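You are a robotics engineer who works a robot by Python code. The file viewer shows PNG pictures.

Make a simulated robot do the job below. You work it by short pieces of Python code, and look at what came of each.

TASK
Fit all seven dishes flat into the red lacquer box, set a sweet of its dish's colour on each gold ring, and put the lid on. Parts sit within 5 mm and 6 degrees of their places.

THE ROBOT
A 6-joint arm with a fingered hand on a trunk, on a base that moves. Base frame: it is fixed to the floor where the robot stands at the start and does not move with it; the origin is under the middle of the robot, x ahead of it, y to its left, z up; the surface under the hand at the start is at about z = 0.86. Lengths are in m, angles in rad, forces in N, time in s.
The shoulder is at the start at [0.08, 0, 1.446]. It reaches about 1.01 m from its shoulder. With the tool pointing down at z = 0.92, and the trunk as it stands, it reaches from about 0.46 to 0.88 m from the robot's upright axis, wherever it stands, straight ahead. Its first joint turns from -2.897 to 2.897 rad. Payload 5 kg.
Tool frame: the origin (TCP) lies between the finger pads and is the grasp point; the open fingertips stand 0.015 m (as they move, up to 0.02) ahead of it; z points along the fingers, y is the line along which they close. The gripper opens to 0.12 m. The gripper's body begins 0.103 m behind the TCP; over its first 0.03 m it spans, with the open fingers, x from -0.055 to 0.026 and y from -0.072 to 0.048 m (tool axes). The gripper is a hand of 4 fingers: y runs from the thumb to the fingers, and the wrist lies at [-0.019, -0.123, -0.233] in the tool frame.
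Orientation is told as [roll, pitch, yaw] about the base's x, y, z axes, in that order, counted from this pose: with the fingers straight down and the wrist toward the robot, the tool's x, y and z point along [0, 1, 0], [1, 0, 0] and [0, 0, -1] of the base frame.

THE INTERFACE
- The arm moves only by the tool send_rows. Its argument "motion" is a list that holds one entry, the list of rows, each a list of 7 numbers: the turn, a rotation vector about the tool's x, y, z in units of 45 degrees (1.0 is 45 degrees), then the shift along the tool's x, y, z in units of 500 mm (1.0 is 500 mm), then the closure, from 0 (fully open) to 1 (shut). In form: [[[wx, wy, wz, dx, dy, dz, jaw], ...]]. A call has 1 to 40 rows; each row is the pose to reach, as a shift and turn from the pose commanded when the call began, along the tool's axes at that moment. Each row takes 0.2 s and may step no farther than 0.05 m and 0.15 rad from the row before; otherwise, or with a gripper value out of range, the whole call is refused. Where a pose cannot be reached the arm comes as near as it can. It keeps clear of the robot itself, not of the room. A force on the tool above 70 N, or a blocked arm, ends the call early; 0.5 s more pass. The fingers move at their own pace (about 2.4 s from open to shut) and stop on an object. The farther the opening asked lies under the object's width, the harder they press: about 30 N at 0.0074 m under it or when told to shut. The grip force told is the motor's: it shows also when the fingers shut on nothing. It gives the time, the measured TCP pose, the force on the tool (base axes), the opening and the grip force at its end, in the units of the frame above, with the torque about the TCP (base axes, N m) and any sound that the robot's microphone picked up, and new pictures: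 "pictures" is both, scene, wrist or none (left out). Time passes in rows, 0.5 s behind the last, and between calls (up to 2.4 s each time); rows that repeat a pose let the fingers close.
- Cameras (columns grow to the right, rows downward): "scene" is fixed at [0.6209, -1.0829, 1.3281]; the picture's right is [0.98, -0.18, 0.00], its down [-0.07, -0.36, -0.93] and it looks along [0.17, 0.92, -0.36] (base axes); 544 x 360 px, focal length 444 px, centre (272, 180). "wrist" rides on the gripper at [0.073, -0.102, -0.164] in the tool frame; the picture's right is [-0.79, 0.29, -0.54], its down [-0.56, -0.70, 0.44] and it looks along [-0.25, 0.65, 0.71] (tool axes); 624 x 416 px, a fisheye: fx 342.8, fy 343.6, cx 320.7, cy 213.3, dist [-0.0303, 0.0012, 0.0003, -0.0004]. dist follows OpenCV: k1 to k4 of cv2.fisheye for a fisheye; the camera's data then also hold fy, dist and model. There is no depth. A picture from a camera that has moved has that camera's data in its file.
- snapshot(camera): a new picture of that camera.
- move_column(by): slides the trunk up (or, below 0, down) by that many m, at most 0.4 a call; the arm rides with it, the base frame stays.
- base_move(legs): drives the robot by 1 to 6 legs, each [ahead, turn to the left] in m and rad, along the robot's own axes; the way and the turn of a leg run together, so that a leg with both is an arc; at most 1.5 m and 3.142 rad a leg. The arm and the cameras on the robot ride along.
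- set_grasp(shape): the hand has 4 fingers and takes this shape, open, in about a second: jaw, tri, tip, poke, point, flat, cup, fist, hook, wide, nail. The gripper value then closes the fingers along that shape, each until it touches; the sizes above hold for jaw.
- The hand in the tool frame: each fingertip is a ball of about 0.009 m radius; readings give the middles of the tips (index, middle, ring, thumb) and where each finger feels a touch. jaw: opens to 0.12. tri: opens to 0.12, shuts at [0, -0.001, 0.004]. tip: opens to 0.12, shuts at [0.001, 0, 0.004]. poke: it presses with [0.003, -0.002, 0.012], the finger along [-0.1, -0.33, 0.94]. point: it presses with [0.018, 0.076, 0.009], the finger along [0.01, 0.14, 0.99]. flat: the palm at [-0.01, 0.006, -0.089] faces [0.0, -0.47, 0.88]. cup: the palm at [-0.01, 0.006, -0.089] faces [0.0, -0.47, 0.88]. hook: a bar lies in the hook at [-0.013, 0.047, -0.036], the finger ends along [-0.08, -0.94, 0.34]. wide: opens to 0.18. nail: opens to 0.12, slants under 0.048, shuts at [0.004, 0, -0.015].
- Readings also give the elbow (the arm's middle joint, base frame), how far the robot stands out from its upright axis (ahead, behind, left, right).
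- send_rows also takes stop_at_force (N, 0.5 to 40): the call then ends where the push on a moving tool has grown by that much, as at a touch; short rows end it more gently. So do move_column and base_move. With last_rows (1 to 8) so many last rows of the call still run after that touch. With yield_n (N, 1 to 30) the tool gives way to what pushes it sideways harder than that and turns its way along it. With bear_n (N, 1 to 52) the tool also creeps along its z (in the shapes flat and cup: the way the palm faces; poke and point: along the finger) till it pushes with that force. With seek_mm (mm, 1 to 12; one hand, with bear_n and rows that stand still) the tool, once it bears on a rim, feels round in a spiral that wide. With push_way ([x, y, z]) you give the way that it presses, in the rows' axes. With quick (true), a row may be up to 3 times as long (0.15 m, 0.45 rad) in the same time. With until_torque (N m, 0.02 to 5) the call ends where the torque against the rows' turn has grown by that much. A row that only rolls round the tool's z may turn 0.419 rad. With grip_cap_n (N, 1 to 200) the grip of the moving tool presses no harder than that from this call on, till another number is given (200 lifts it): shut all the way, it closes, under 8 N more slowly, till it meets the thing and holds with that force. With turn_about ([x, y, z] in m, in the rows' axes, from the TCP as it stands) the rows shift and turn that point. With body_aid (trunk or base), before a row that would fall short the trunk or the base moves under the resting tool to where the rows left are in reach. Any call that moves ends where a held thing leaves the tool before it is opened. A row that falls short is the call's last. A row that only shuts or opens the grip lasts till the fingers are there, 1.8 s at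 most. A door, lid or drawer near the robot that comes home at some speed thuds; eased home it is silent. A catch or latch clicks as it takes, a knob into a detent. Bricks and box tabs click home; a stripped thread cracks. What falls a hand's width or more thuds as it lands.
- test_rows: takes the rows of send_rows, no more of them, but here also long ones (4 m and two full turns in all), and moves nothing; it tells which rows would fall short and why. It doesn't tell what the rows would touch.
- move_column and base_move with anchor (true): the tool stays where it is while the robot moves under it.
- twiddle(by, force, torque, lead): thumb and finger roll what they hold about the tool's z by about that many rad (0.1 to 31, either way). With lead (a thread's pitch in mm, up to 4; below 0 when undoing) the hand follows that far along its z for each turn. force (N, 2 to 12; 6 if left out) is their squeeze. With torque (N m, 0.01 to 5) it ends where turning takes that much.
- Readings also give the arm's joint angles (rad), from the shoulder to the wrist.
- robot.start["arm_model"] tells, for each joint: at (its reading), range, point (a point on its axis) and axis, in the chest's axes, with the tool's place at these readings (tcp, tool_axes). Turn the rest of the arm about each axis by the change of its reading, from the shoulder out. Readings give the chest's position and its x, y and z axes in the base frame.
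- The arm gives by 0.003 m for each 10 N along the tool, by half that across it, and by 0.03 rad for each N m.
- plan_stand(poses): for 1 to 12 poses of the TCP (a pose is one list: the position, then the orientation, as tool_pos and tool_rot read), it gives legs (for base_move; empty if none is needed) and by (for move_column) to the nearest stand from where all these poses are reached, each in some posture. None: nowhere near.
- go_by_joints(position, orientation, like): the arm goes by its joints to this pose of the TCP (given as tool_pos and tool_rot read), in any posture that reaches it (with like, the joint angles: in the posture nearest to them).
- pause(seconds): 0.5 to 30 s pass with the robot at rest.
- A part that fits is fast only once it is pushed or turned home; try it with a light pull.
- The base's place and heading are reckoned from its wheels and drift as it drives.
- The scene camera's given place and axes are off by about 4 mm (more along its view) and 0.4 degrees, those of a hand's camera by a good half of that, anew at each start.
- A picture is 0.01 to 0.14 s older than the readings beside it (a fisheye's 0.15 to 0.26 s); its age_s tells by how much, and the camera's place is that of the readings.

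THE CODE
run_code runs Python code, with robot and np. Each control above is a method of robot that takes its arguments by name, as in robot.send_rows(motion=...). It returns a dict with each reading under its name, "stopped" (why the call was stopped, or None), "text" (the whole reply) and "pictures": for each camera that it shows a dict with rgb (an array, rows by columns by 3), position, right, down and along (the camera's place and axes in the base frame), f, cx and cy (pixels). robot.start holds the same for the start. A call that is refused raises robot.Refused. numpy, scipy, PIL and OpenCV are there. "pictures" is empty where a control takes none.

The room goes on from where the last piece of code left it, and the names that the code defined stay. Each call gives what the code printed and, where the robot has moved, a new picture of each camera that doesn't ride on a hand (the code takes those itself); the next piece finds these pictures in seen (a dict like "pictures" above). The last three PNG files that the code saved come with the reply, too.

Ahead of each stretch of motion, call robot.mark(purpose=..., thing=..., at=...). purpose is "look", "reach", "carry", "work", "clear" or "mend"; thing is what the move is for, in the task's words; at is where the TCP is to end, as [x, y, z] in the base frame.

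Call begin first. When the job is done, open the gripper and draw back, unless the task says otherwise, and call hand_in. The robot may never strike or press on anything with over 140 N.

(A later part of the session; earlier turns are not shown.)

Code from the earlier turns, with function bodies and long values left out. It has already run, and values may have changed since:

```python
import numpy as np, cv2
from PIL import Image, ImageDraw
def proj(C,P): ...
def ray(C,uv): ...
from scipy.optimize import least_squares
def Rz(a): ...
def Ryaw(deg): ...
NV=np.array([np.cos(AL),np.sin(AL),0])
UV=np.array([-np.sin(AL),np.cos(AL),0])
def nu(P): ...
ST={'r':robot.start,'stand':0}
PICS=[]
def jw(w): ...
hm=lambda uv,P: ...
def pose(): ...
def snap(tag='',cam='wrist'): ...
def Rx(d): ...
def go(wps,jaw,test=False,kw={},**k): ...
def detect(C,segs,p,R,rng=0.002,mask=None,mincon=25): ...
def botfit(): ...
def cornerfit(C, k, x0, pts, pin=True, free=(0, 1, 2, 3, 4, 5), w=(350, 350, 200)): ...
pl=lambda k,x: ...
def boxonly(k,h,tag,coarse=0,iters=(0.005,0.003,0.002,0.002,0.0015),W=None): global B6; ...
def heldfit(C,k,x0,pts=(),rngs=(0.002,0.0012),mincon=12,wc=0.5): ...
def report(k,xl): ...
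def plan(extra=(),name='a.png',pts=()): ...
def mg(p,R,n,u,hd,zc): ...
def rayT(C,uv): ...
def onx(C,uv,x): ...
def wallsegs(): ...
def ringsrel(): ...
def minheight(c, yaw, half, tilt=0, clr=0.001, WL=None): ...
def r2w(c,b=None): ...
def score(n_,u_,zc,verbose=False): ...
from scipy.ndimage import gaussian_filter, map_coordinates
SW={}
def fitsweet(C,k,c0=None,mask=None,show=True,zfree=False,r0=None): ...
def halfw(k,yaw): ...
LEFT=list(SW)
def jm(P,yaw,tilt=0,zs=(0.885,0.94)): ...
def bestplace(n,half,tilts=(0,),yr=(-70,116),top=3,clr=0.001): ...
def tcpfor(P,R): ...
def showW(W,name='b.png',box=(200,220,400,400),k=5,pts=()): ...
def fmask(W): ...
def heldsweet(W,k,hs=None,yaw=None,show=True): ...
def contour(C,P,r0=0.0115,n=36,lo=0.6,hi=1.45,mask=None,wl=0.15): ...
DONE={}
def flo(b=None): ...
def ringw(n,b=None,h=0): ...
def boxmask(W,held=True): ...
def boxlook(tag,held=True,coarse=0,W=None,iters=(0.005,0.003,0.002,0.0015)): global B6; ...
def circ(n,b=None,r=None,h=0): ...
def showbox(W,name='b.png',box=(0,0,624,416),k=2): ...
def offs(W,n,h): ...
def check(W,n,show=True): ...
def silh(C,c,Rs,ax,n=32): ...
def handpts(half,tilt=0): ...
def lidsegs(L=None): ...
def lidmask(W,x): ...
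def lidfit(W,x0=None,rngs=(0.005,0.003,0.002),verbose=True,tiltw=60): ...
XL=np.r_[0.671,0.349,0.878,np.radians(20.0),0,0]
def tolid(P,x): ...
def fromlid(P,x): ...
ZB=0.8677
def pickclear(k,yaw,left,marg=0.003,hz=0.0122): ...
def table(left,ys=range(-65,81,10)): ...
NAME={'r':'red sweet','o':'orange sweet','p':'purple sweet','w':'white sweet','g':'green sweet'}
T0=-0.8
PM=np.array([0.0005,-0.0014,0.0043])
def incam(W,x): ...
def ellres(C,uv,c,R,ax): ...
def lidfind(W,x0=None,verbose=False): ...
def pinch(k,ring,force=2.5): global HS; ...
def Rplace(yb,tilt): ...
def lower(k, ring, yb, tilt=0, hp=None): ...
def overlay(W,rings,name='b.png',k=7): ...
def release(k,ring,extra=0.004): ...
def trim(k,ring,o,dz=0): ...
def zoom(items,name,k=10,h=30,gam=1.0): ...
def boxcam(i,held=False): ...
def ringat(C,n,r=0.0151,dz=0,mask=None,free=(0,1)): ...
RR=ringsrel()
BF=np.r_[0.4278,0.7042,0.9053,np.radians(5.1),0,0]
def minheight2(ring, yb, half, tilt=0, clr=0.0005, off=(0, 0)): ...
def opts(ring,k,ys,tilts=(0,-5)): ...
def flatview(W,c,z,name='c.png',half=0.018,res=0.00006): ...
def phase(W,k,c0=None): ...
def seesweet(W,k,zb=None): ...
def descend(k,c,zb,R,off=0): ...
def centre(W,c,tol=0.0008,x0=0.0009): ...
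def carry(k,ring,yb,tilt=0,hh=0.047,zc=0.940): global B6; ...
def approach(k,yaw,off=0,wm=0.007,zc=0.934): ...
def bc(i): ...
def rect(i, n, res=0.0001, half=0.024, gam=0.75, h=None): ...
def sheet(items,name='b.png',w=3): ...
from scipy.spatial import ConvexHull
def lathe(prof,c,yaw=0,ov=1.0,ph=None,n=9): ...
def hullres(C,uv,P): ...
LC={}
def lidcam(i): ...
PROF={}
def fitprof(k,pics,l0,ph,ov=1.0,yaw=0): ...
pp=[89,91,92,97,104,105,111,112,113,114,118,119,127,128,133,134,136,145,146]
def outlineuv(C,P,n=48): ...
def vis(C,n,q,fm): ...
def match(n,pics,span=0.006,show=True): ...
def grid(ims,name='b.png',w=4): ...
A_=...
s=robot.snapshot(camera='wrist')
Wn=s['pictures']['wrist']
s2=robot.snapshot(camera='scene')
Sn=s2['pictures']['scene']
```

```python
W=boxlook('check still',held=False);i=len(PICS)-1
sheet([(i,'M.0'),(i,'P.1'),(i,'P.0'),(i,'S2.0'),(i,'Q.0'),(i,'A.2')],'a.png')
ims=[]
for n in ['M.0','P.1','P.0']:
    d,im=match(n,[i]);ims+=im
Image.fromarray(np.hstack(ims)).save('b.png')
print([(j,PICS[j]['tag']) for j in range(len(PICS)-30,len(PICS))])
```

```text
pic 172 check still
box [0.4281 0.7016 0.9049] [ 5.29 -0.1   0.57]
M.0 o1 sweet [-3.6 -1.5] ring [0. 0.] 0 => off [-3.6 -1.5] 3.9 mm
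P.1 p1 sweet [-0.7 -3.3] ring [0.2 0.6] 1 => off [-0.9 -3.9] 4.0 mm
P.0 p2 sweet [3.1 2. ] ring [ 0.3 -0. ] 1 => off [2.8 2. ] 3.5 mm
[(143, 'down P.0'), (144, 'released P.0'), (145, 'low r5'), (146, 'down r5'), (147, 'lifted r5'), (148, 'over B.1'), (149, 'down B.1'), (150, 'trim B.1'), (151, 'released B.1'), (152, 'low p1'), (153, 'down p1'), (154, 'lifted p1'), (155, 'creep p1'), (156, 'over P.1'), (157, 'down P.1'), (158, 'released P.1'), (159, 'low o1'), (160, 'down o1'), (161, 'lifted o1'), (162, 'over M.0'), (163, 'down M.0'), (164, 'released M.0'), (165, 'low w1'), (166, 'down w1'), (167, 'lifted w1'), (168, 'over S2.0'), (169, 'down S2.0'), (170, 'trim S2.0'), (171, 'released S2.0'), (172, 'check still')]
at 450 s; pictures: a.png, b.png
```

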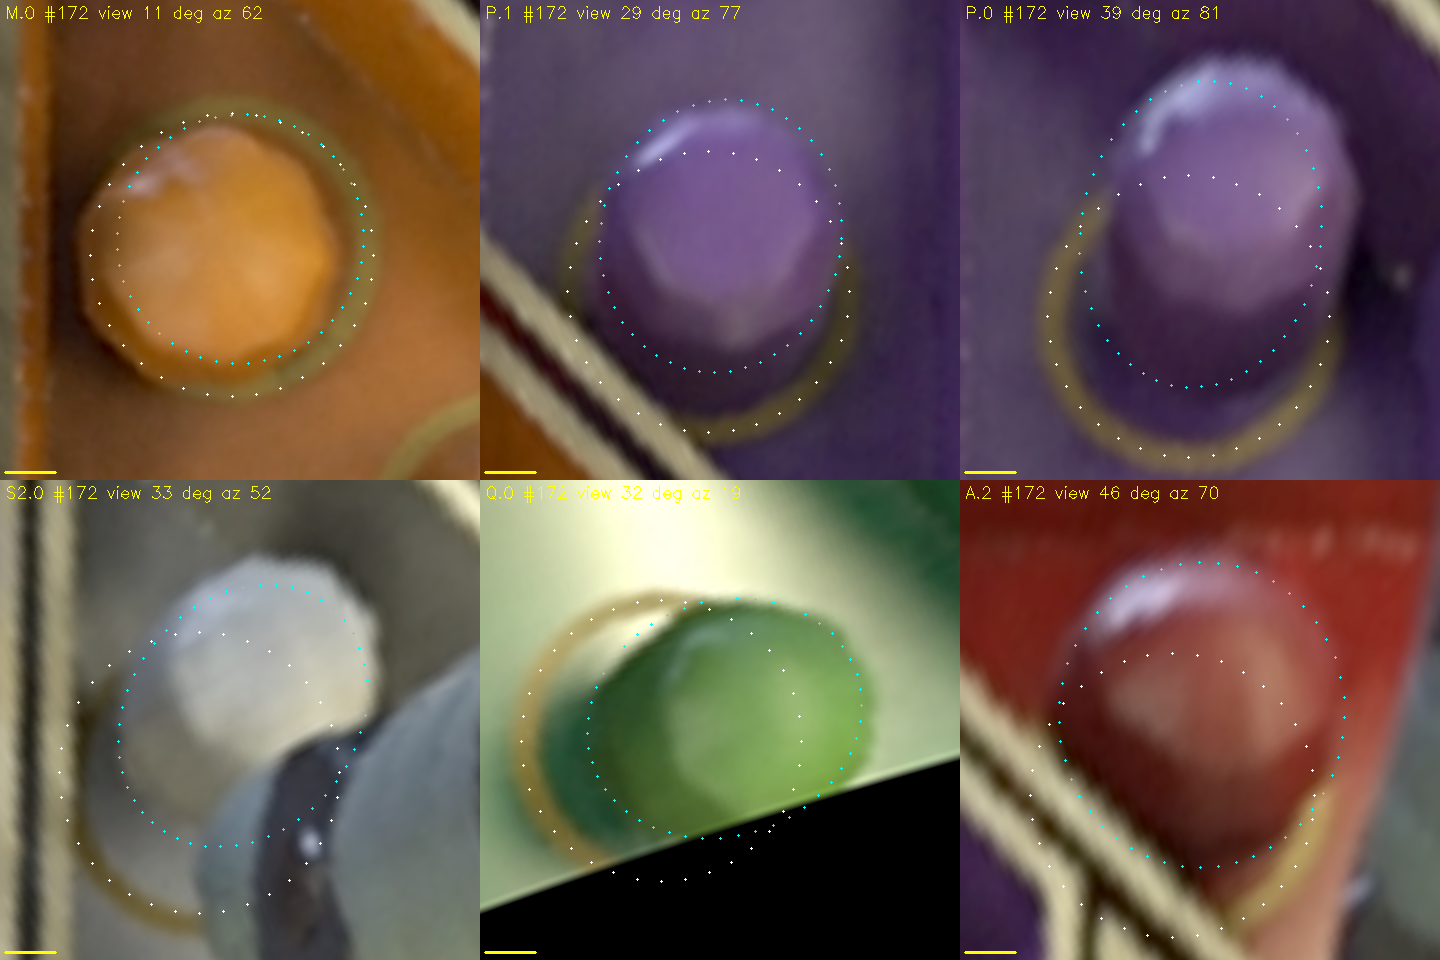

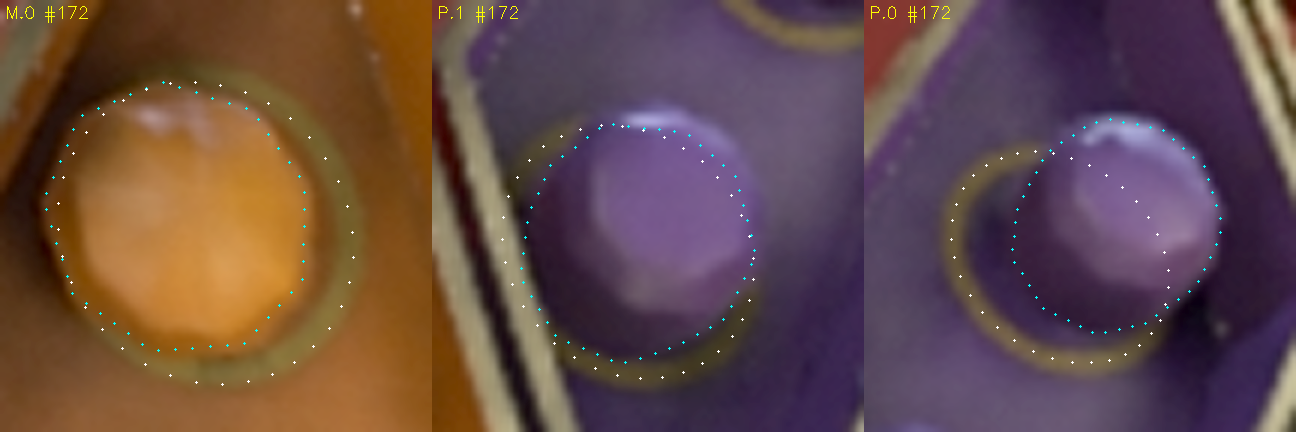

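```python
for k in LEFT:
    c=fromlid(SW[k]['l'],XL);print(k,np.round(nu(c),4),np.round(np.degrees(SW[k]['yaw']),1),[(y,round(float(jm(c,y,T0,zs=(0.884,0.935))),2)) for y in (-76,-70,-65,-60,-50,14,75,90,104)])
for ring in ['B.2','B.0','A.1']:
    for nm,hw in (('long',0.01435+0.009),('short',0.011+0.009)):
        print(ring,nm,[(y,round(1e3*minheight2(ring,y,hw-0.001,0)),round(1e3*minheight2(ring,y,hw+0.002,0)),round(float(jm(r2w(RR[ring]),y+5,T0,zs=(0.89,0.942))),2)) for y in range(-75,101,12)])
print({n:(SW[DONE[n]]['Rh'][1].round(2)) for n in DONE if DONE[n][0]=='r'})
```

```text
r1 [0.5182 0.143  0.8747] 20.1 [(-76, -1.0), (-70, 0.03), (-65, 0.07), (-60, 0.11), (-50, 0.19), (14, 0.4), (75, 0.06), (90, -1.0), (104, -1.0)]
r2 [0.5185 0.06   0.8747] 19.6 [(-76, 0.09), (-70, 0.14), (-65, 0.17), (-60, 0.21), (-50, 0.28), (14, 0.41), (75, 0.05), (90, -1.0), (104, -1.0)]
r3 [0.5927 0.2205 0.8747] 14.1 [(-76, -1.0), (-70, 0.03), (-65, 0.07), (-60, 0.11), (-50, 0.19), (14, 0.47), (75, 0.2), (90, 0.11), (104, 0.02)]
B.2 long [(-75, 29, 34, -1.0), (-63, 34, 34, -1.0), (-51, 34, 34, -1.0), (-39, 36, 38, -1.0), (-27, 38, 40, 0.54), (-15, 40, 42, 0.6), (-3, 41, 43, 0.66), (9, 40, 42, 0.71), (21, 39, 41, 0.75), (33, 37, 39, 0.76), (45, 32, 35, 0.76), (57, 13, 19, 0.74), (69, 12, 13, 0.7), (81, 22, 24, 0.38), (93, 27, 28, -1.0)]
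B.2 short [(-75, 26, 29, -1.0), (-63, 27, 34, -1.0), (-51, 28, 34, -1.0), (-39, 33, 35, -1.0), (-27, 36, 38, 0.54), (-15, 38, 40, 0.6), (-3, 38, 40, 0.66), (9, 38, 40, 0.71), (21, 37, 39, 0.75), (33, 34, 36, 0.76), (45, 25, 31, 0.76), (57, 12, 12, 0.74), (69, 12, 12, 0.7), (81, 20, 22, 0.38), (93, 24, 26, -1.0)]
B.0 long [(-75, 16, 19, -1.0), (-63, 12, 15, 0.21), (-51, 29, 33, 0.32), (-39, 36, 38, 0.38), (-27, 39, 41, 0.45), (-15, 40, 42, 0.52), (-3, 41, 43, 0.58), (9, 41, 43, 0.63), (21, 39, 42, 0.65), (33, 37, 39, 0.66), (45, 34, 35, 0.64), (57, 34, 34, 0.6), (69, 29, 34, 0.56), (81, 26, 29, 0.51), (93, 21, 24, 0.47)]
B.0 short [(-75, 12, 16, -1.0), (-63, 12, 12, 0.21), (-51, 23, 28, 0.32), (-39, 33, 36, 0.38), (-27, 36, 38, 0.45), (-15, 38, 40, 0.52), (-3, 38, 41, 0.58), (9, 38, 40, 0.63), (21, 37, 39, 0.65), (33, 35, 37, 0.66), (45, 28, 34, 0.64), (57, 27, 33, 0.6), (69, 26, 29, 0.56), (81, 23, 26, 0.51), (93, 18, 21, 0.47)]
A.1 long [(-75, 28, 30, -1.0), (-63, 29, 34, 0.16), (-51, 30, 34, 0.19), (-39, 30, 34, 0.25), (-27, 29, 34, 0.33), (-15, 28, 30, 0.4), (-3, 25, 27, 0.48), (9, 26, 29, 0.54), (21, 28, 34, 0.58), (33, 29, 34, 0.6), (45, 29, 34, 0.6), (57, 29, 34, 0.58), (69, 27, 34, 0.54), (81, 24, 27, 0.48), (93, 24, 27, 0.43)]
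A.1 short [(-75, 25, 27, -1.0), (-63, 27, 29, 0.16), (-51, 28, 30, 0.19), (-39, 28, 30, 0.25), (-27, 27, 29, 0.33), (-15, 25, 27, 0.4), (-3, 22, 24, 0.48), (9, 22, 25, 0.54), (21, 25, 28, 0.58), (33, 26, 29, 0.6), (45, 26, 29, 0.6), (57, 25, 29, 0.58), (69, 24, 27, 0.54), (81, 20, 23, 0.48), (93, 20, 23, 0.43)]
{'A.0': array([ 1.  ,  0.04, -0.  ]), 'A.2': array([1.  , 0.06, 0.01]), 'B.1': array([-0.  , -1.  ,  0.01])}
at 450 s; pictures: none, as the robot has not moved
```

```python
def ortho(W,n0,n1,u0,u1,z,res=0.0003):
    ns=np.arange(n0,n1,res);us=np.arange(u1,u0,-res);N,U=np.meshgrid(ns,us)
    P=N[...,None]*NV+U[...,None]*UV;P[...,2]=z
    uv=proj(W,P.reshape(-1,3)).astype(np.float32).reshape(len(us),len(ns),2)
    im=cv2.remap(W['rgb'],uv[...,0],uv[...,1],cv2.INTER_CUBIC);im=(255*(im/255.)**0.8).astype(np.uint8)
    for n in np.arange(np.ceil(n0*50)/50,n1,0.02):
        x=int((n-n0)/res);cv2.line(im,(x,0),(x,8),(0,255,255),1);cv2.putText(im,'%.2f'%n,(x-14,20),0,0.4,(0,255,255),1)
    for u in np.arange(np.ceil(u0*50)/50,u1,0.02):
        y=int((u1-u)/res);cv2.line(im,(0,y),(8,y),(0,255,255),1);cv2.putText(im,'%.2f'%u,(10,y+4),0,0.4,(0,255,255),1)
    return im
c3=fromlid(SW['r3']['l'],XL);cand=[]
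for j in range(100,len(PICS)):
    W=PICS[j]
    if 'tp' in W and W['tag'].startswith(('low','lifted')):
        q=proj(W,c3)
        if 20<q[0]<600 and 20<q[1]<400 and not fmask(W)(q): cand.append((np.linalg.norm(c3-W['position']),j,W['tag']))
cand.sort();print(cand[:8])
Image.fromarray(np.hstack([ortho(PICS[j],0.48,0.68,0.02,0.29,0.869) for _,j,_ in cand[:2]])).save('a.png')
```

```text
[(np.float64(0.2049724849812811), 107, 'lifted g'), (np.float64(0.21472061696287617), 104, 'low g'), (np.float64(0.21920695637090556), 113, 'lifted r4'), (np.float64(0.23177644426518207), 111, 'low r4'), (np.float64(0.23726788393441658), 147, 'lifted r5'), (np.float64(0.24685925372918713), 145, 'low r5'), (np.float64(0.25377577633933185), 135, 'lifted p2'), (np.float64(0.2622726770411727), 133, 'low p2')]
at 450 s; pictures: a.png
```

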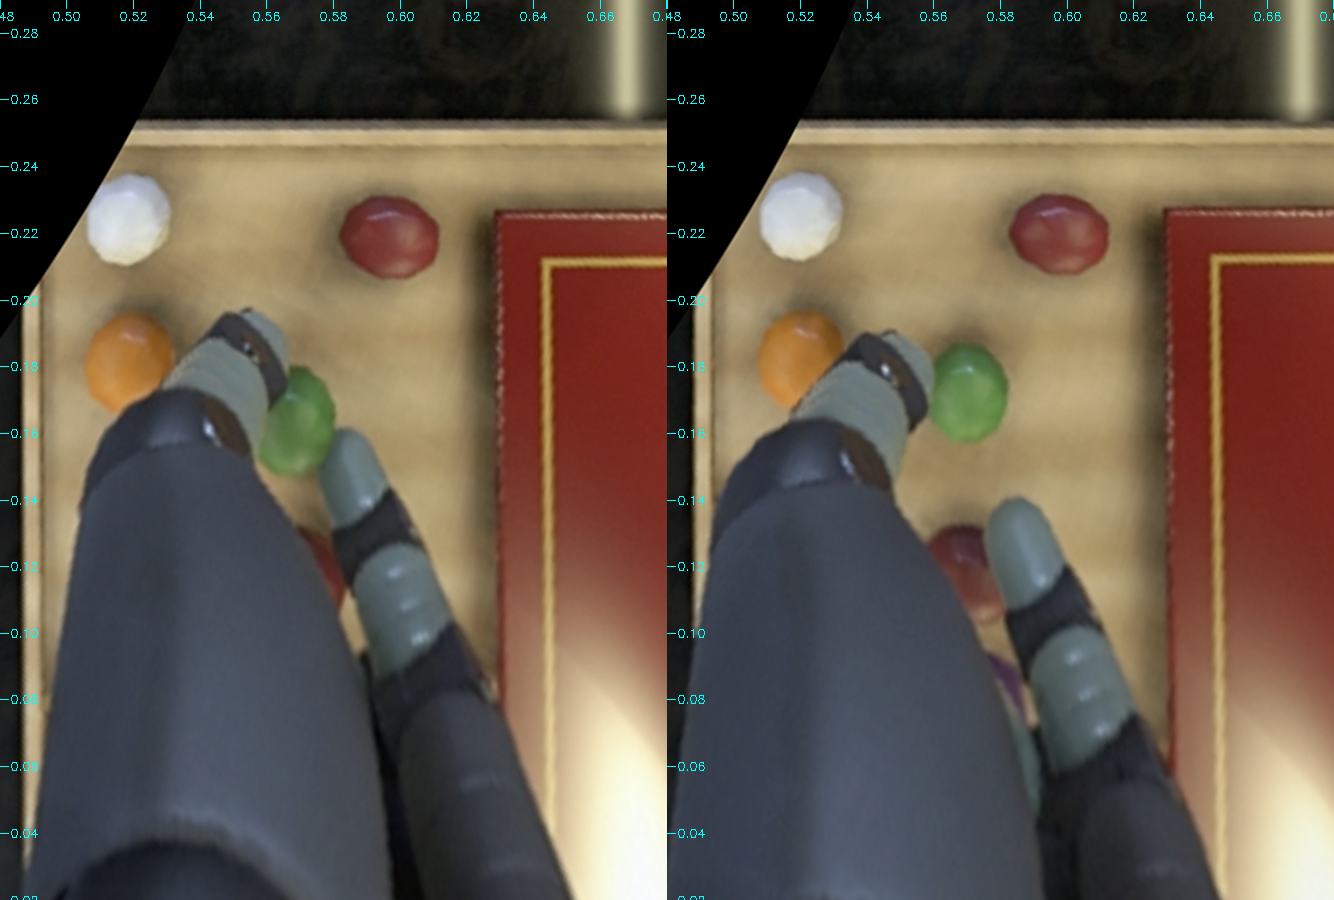

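```python
def approach(k,yaw,off=0,wm=0.007,zc=0.934,test=False):
    R=Ryaw(yaw)@Rx(T0);c=fromlid(SW[k]['l'],XL);wo=2*halfw(k,yaw)+wm;p,R0_=pose()
    t=tcpfor(np.r_[c[:2],ZB+0.038],R)+R[:,1]*off
    w=[(np.r_[t[:2],zc],R),(t,R)]
    if p[2]<zc-0.012: w=[(np.r_[p[:2],zc+0.012],R0_)]+w
    kk=dict(v=0.04,wr=0.13,blend=0.022,acc=4,jaw0=ST['jaw'],jspan=(0.2,0.6),hold=2)
    if test: return go(w,jw(wo),test=True,**kk)
    robot.mark(purpose='reach',thing=NAME[k[0]],at=[float(c[0]),float(c[1]),0.8835])
    r=go(w,jw(wo),**kk)
    if r['stopped'] and 'left' in r['stopped']:
        p,R0_=pose();w=([(np.r_[p[:2],zc+0.012],R0_)] if p[2]<zc-0.012 else [])+w[-2:];kk['jaw0']=None;r=go(w,jw(wo),**kk)
    if r['stopped']: raise RuntimeError(r['stopped'])
    W=snap('low '+k);c,uv,zb=seesweet(W,k);showW(W,'a.png',box=(180,200,400,400),k=4,pts=uv);return W,c,zb,R
k='r3'
approach(k,99,-0.0025,test=True)
W,c,zb,R=approach(k,99,-0.0025)
print(ST['r']['joint angles'] if 'joint angles' in ST['r'] else [l for l in ST['r']['text'].split('\n') if 'joint' in l])
Image.fromarray(ortho(W,0.54,0.66,0.17,0.28,0.871,res=0.00015)).save('b.png')
```

```text
15 every row is in reach
t 453.0 stop None pos [0.4861, 0.4084, 0.9105] rpy [-0.3 -0.9 98.9] F [-0.3, -0.4, 0.2] T [0.03, -0.01, -0.02] w 0.0279 gf 0.1
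  | mean force: [0.1, 0.31, 0.01]
  | joints allow a turn about the tool's z of: [3.142, -0.349]
pic 173 low r3
r3 lid n 0 board z 0.8677 at [0.4826 0.4061 0.8747] pred [0.4837 0.4074] n 26 in tool [ 3.2 -2.3 35.3]
[-1.086, 0.682, 0.0, 1.187, 0.695, -1.906, -1.52]
at 453 s; pictures: scene, a.png, b.png
```

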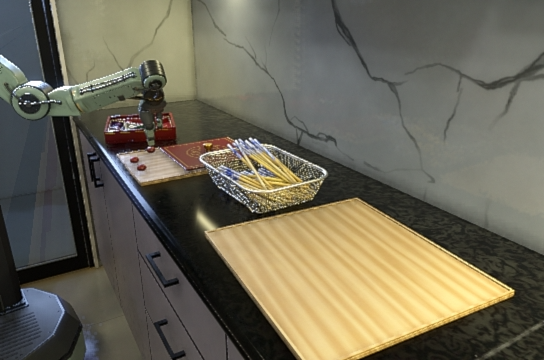

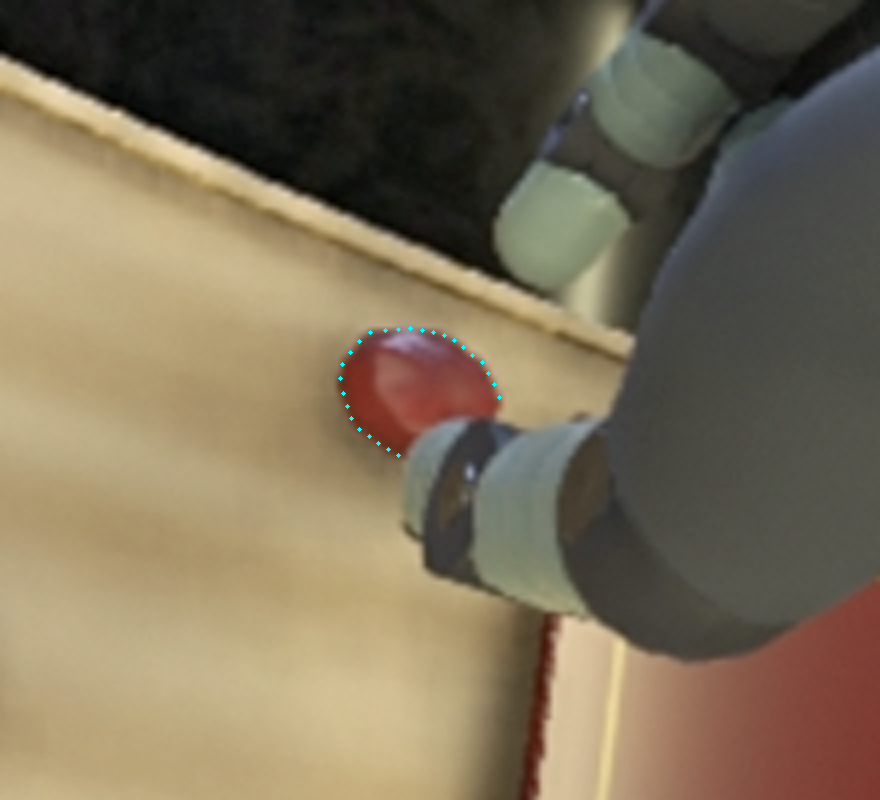

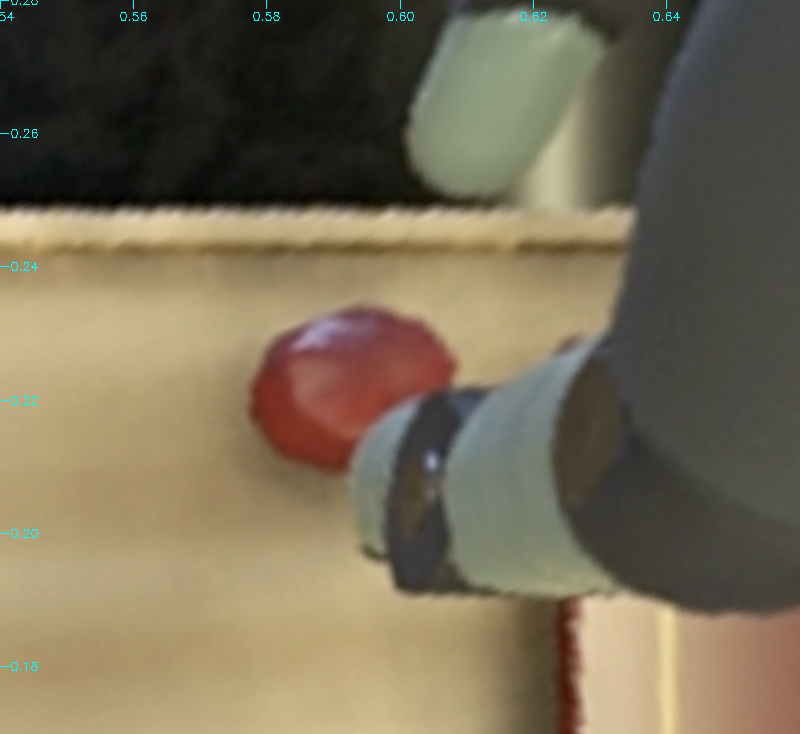

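```python
print(PM,W['tips'][[0,3]])
yi=W['tips'][0][1];off0=(0.0203-yi)+PM[1]   # the index just touches
print('touch offset',off0)
def descend2(k,c,zb,R,offs_):
    t=tcpfor(np.r_[c[:2],zb+0.0113],R)-R[:,0]*0.0003
    w=[(t+R[:,1]*o+[0,0,dz],R) for dz,o in offs_]
    r=go(w,ST['jaw'],v=0.005,wr=0.08,blend=0.002,acc=1,hold=1,kw=dict(stop_at_force=3))
    W=snap('down '+k);c,uv,zb=seesweet(W,k,W['tp'][2]-0.0158);showW(W,pts=uv);print('tcp over board %.4f'%(W['tp'][2]-zb),W['tips'][[0,3]].tolist());return W,c
W,c=descend2(k,c,zb,R,[(0.014,off0+0.001),(0.005,off0),(0.0025,off0-0.0025),(-0.0025,off0-0.0025)])
```

```text
[ 0.0005 -0.0014  0.0043] [[ 0.001   0.023   0.0056]
 [ 0.0002 -0.0236  0.0033]]
touch offset -0.004100000000000001
t 455.3 stop stopped in row 9: the force on the tool changed by as much as was asked; the commanded pose now lies on the row's line, as far along as the tool got pos [0.4827, 0.4005, 0.8832] rpy [ 0.1 -0.9 98.8] F [0.1, 0.3, 0.7] T [-0.02, 0.0, -0.05] w 0.0282 gf 0.2
  | touch: [-, -, -, [0.0041, -0.0278, 0.0152]]
  | joints allow a turn about the tool's z of: [3.142, -0.873]
  | stopped in row 9: the force on the tool changed by as much as was asked; the commanded pose now lies on the row's line, as far along as the tool got
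pic 174 down r3
r3 lid n 0 board z 0.8677 at [0.485  0.4029 0.8747] pred [0.4826 0.4061] n 21 in tool [-2.4  2.   8.8]
tcp over board 0.0158 [[0.001, 0.023, 0.0056], [0.0002, -0.0236, 0.0033]]
at 455 s; pictures: scene, b.png
```

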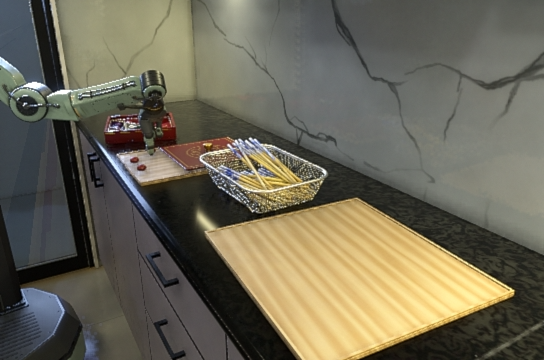

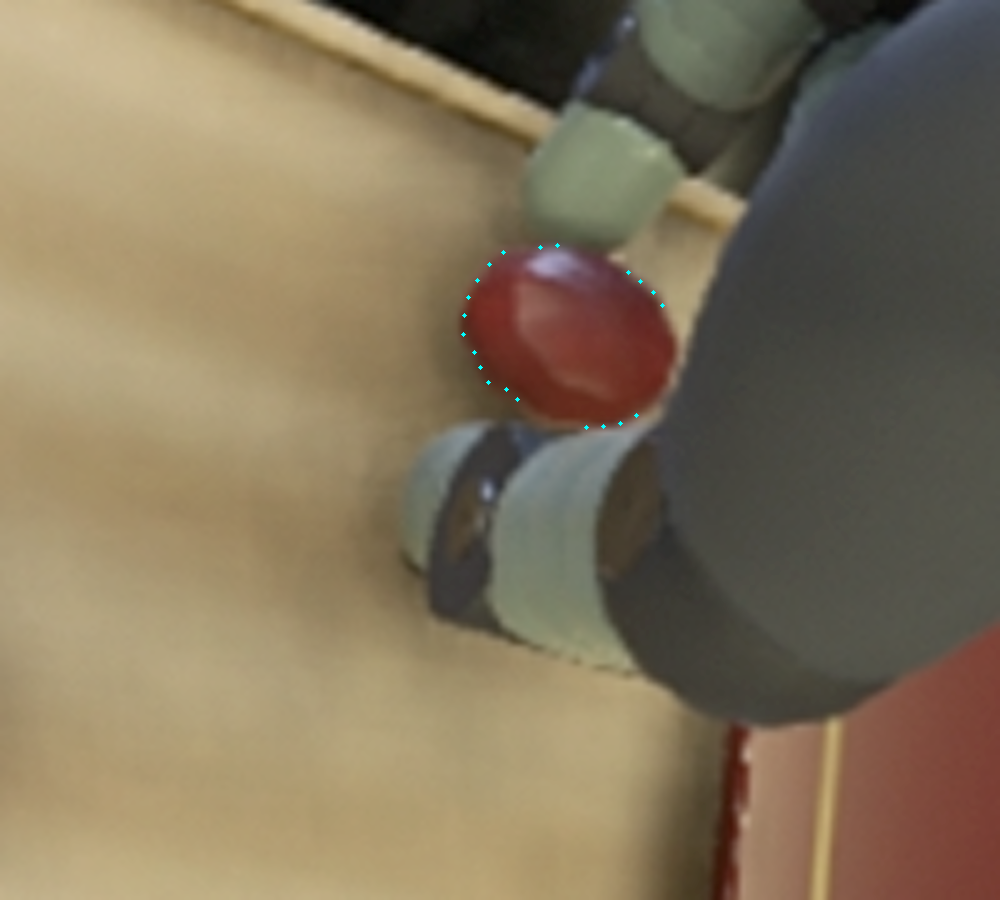

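```python
def fityaw(W,k,c):
    s=SW[k];uv=contour(W,c,r0=0.0125,lo=0.65,hi=1.35,mask=fmask(W),n=60)
    f=lambda y:ellres(W,uv,np.r_[y[:2],c[2]],Rz(y[2]),s['ax'])
    r=least_squares(f,np.r_[c[:2],s['yaw']],loss='soft_l1',f_scale=0.3,x_scale=[0.001,0.001,0.1])
    cc=np.r_[r.x[:2],c[2]];print('yaw %.1f'%np.degrees(r.x[2]),'in tool',np.round((cc-W['tp'])@W['tR']*1e3,1),len(uv),'mad %.2f'%np.median(abs(r.fun)));return cc,r.x[2]
c2,y2=fityaw(W,k,c)
d=((c+c2)/2-W['tp'])@W['tR'];p,R=pose();v=R@np.array([d[0]-0.0009,0.001,0]);v[2]=0;print(v)
go([(p+v,R)],ST['jaw'],v=0.003,acc=1,hold=1);W=snap('centred');c,uv,zb=seesweet(W,k,W['tp'][2]-0.0158);showW(W,pts=uv);c2,y2=fityaw(W,k,c)
```

```text
yaw 17.7 in tool [-2.4  1.9  8.8] 36 mad 0.12
[0.00313699 0.0014997  0.        ]
t 456.4 stop None pos [0.4853, 0.4024, 0.8842] rpy [ 0.1 -0.9 98.8] F [0.3, 0.7, 0.6] T [-0.04, -0.01, 0.0] w 0.0282 gf 0.1
  | touch: [-, -, -, [0.0045, -0.0283, 0.015]]
  | joints allow a turn about the tool's z of: [3.142, -0.873]
pic 175 centred
r3 lid n 0 board z 0.8679 at [0.4852 0.4019 0.8749] pred [0.485  0.4029] n 27 in tool [0.4 0.1 8.8]
yaw 17.2 in tool [0.4 0.1 8.8] 44 mad 0.10
at 456 s; pictures: scene, b.png
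```

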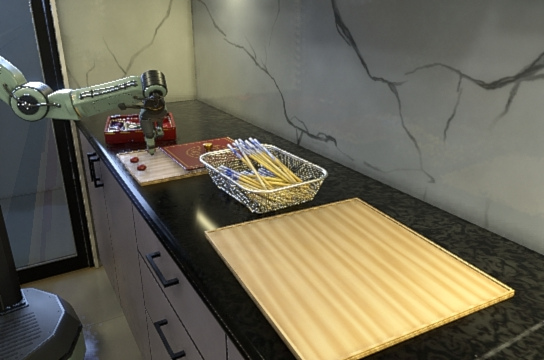

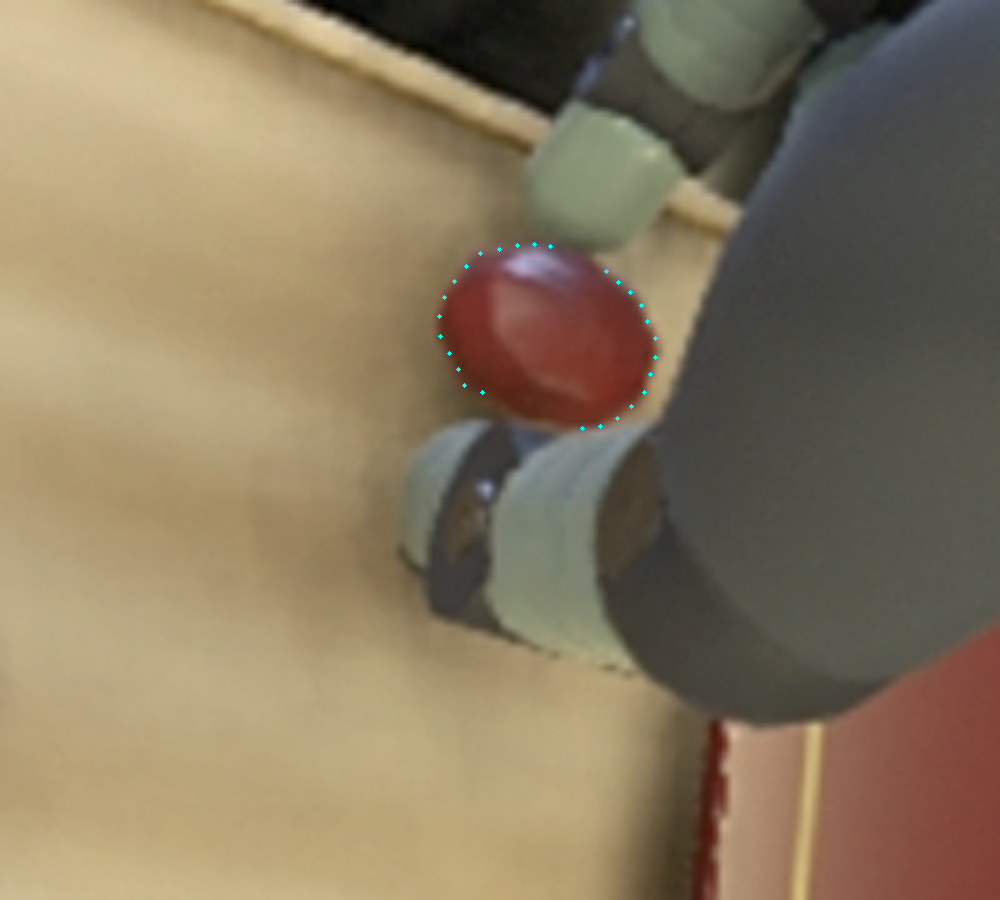

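```python
SW[k]['yaw']=y2
r=pinch(k,'B.2');opts('B.2',k,[55,58,61,64,67,70],tilts=(0,))
```

```text
t 457.7 stop None pos [0.4852, 0.4025, 0.8842] rpy [ 0.1 -0.9 98.8] F [-0.2, -0.7, 0.6] T [-0.02, 0.01, -0.06] w 0.0186 gf 2.8
  | mean force: [0.21, -0.08, 0.76]
  | touch: [[0.0, 0.0095, 0.007], -, -, [0.0017, -0.0136, 0.007]]
  | joints allow a turn about the tool's z of: [3.142, -0.873]
tips [[0.0019, 0.016, 0.0055], [-0.011, -0.0043, -0.0604], [-0.0328, -0.0078, -0.0701], [0.0002, -0.0212, 0.0035]]
t 458.7 stop None pos [0.4877, 0.4011, 0.8986] rpy [ 0.1 -0.9 98.8] F [0.3, -0.3, -0.4] T [-0.02, -0.02, -0.01] w 0.0183 gf 2.5
  | touch: [[0.0005, 0.0106, 0.007], -, -, [-0.0004, -0.0129, 0.006]]
  | joints allow a turn about the tool's z of: [3.142, -0.349]
pic 176 lifted r3
held r3 [-0.5 -2.7 10.4] n 24 mad 0.21 mid [ 1.  -2.6  4.5]
HS [-0.1 -3.1  9.5] [ 0.2 -3.6  8.7]
B.2 tilt 0 [(55.0, 12, 12, 0.74), (58.0, 12, 12, 0.74), (61.0, 12, 12, 0.73), (64.0, 12, 12, 0.72), (67.0, 12, 12, 0.72), (70.0, 12, 15, 0.68)]
at 459 s; pictures: scene, b.png
```

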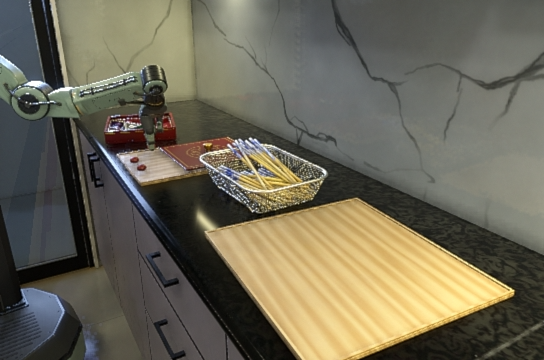

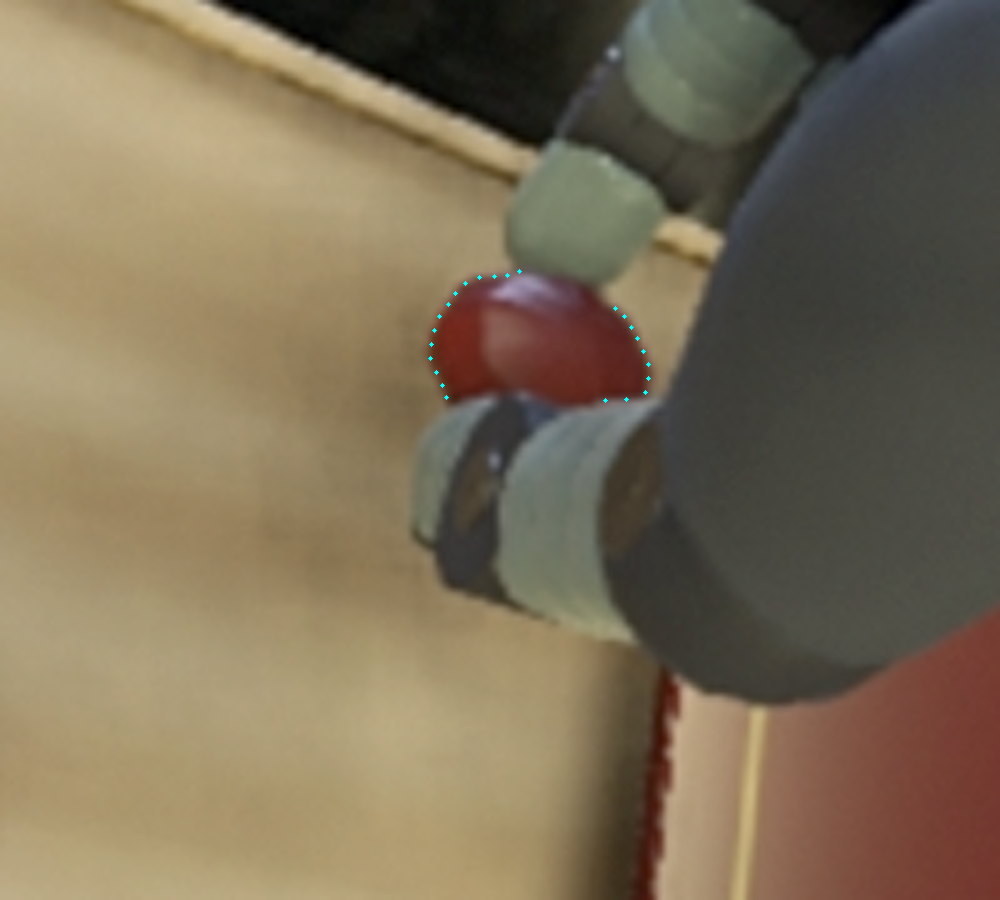

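```python
HS=np.array([0.0,-0.0028,0.0095])
W=carry(k,'B.2',61,0)
h,uv=heldsweet(W,k,hs=HS);showW(W,pts=uv)
```

```text
t 462.2 stop None pos [0.5138, 0.76, 0.9271] rpy [ 0.4 -0.6 66.2] F [-0.4, 0.3, -0.4] T [0.03, 0.01, 0.0] w 0.0188 gf 2.4
  | mean force: [0.34, -0.3, -0.24]
  | touch: [[0.0002, 0.0105, 0.0072], -, -, [0.0007, -0.012, 0.0053]]
  | joints allow a turn about the tool's z of: [1.745, -0.349]
pic 177 over B.2
box [0.4269 0.7026 0.9024] [5.26 0.86 0.33]
held r3 [-0.8 -1.6 11.5] n 20 mad 0.38 mid [ 2.  -1.4  3.8]
at 462 s; pictures: scene, a.png, b.png
```

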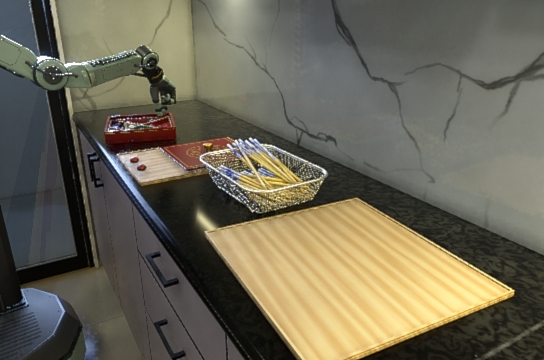

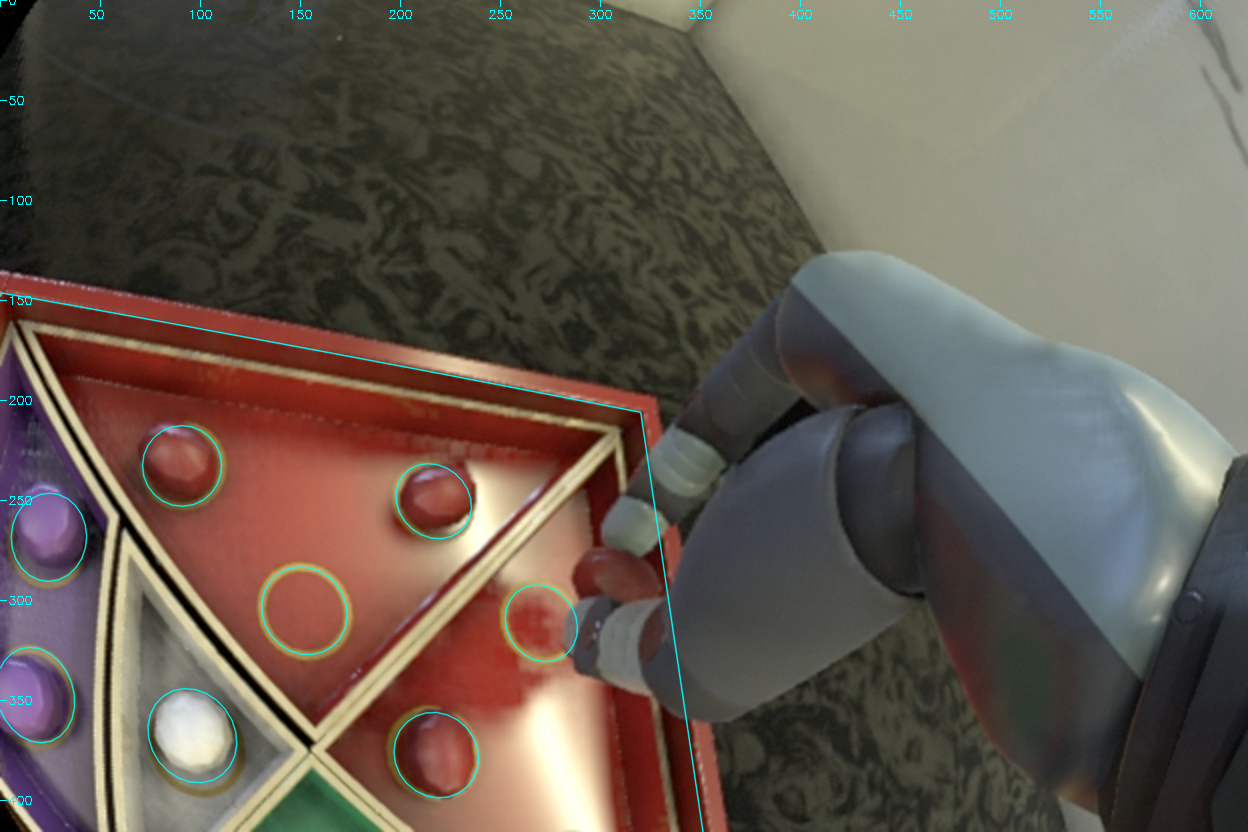

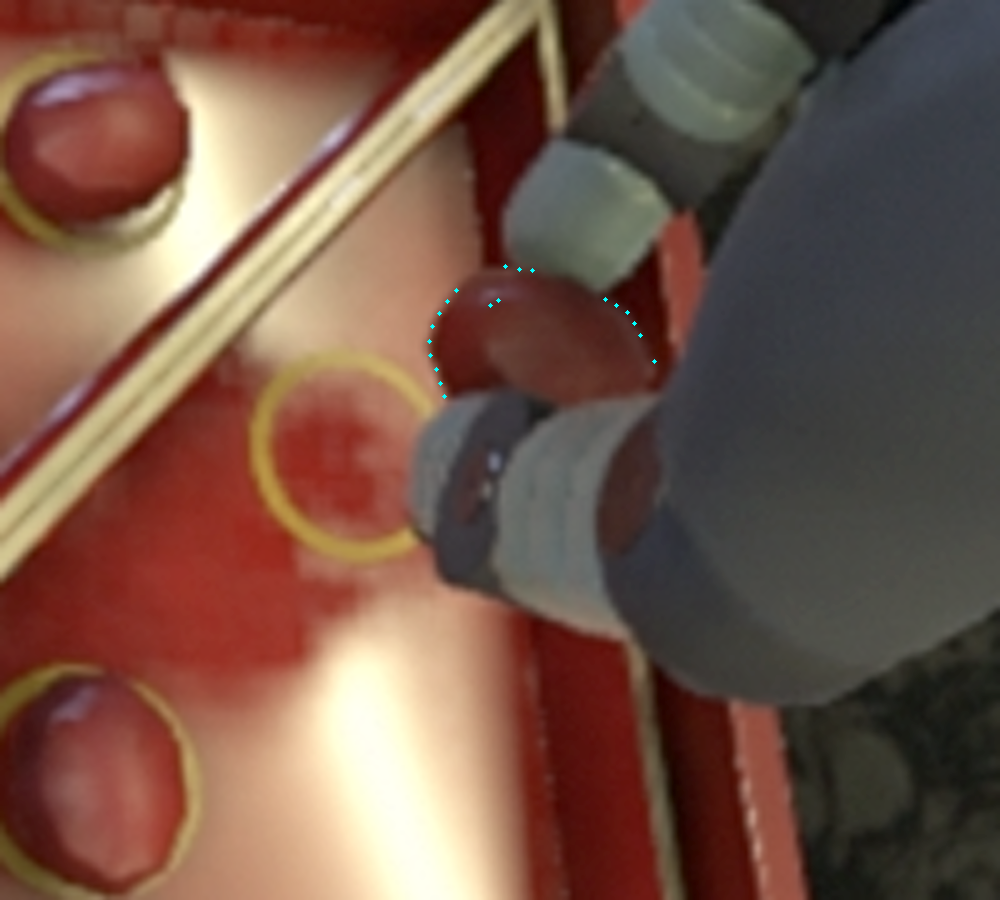

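```python
HS=np.array([0.0,-0.0025,0.0095])
W,o=lower(k,'B.2',61,0,0.0125)
```

```text
t 464.8 stop stopped in row 10: the force on the tool changed by as much as was asked; the commanded pose now lies on the row's line, as far along as the tool got pos [0.5111, 0.7589, 0.8881] rpy [-0.1 -0.7 66.1] F [0.6, -0.2, 0.2] T [-0.02, -0.03, 0.01] w 0.0192 gf 2.6
  | touch: [[0.0001, 0.0095, 0.0071], -, -, [0.0013, -0.0129, 0.0062]]
  | joints allow a turn about the tool's z of: [1.571, -0.349]
  | stopped in row 10: the force on the tool changed by as much as was asked; the commanded pose now lies on the row's line, as far along as the tool got
pic 178 down B.2
box [0.4271 0.7031 0.9033] [5.2  0.69 0.43]
offset [-0.6 -0.1 10.4] drop 3.4
at 465 s; pictures: scene, b.png
```

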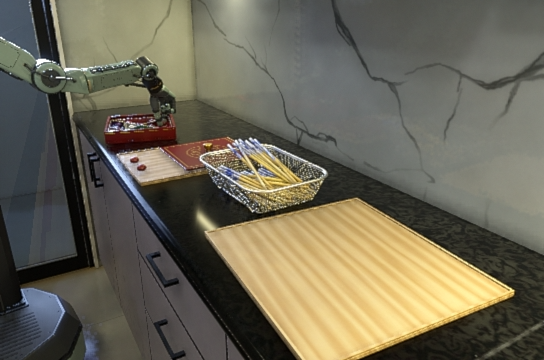

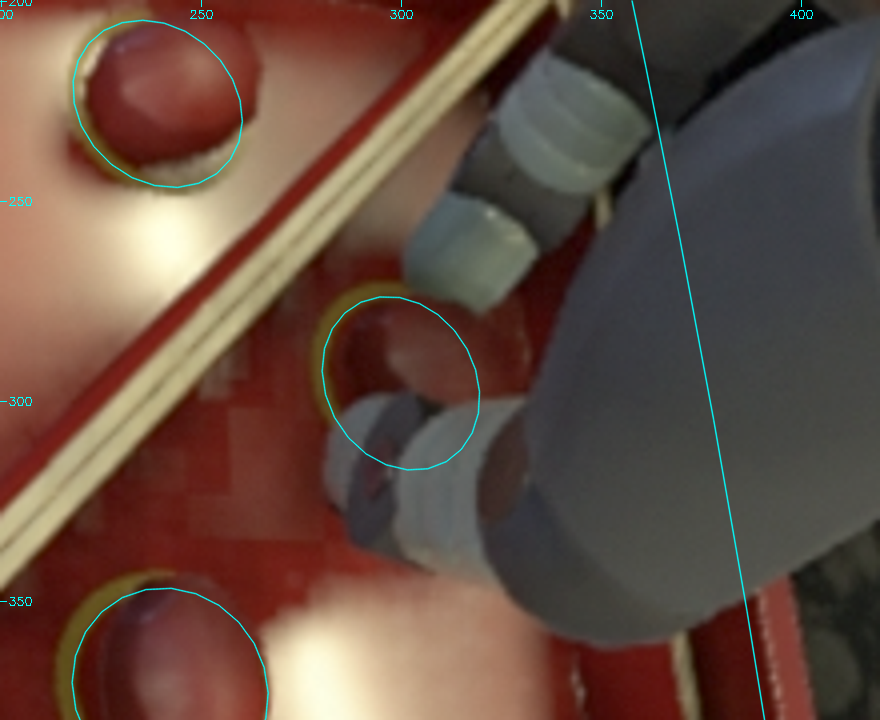

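```python
W=release(k,'B.2',extra=0.0035)
i=len(PICS)-1
sheet([(i,'B.2'),(177,'S2.0'),(178,'S2.0'),(177,'A.0'),(177,'A.2'),(177,'B.1')],'a.png')
d,im=match('S2.0',[177,178],span=0.005);Image.fromarray(np.hstack(im)).save('b.png')
```

```text
t 465.9 stop None pos [0.5111, 0.7589, 0.888] rpy [-0.1 -0.7 66.1] F [-0.2, -0.6, 0.1] T [0.01, 0.01, -0.06] w 0.023 gf 0.0
  | mean force: [-0.38, -0.09, 0.8]
  | touch: [[0.0049, 0.0201, 0.0155], -, -, -]
  | joints allow a turn about the tool's z of: [1.571, -0.349]
tips [[0.0018, 0.0197, 0.0053], [-0.0111, -0.0043, -0.0625], [-0.0328, -0.0074, -0.0695], [-0.0004, -0.0241, 0.0025]]
pic 179 released B.2
box [0.4276 0.7033 0.9031] [5.19 0.68 0.44]
S2.0 w1 sweet [0.9 0.9] ring [ 1.3 -3. ] 2 => off [-0.4  3.9] 4.0 mm
at 466 s; pictures: scene, c.png, a.png, b.png
```

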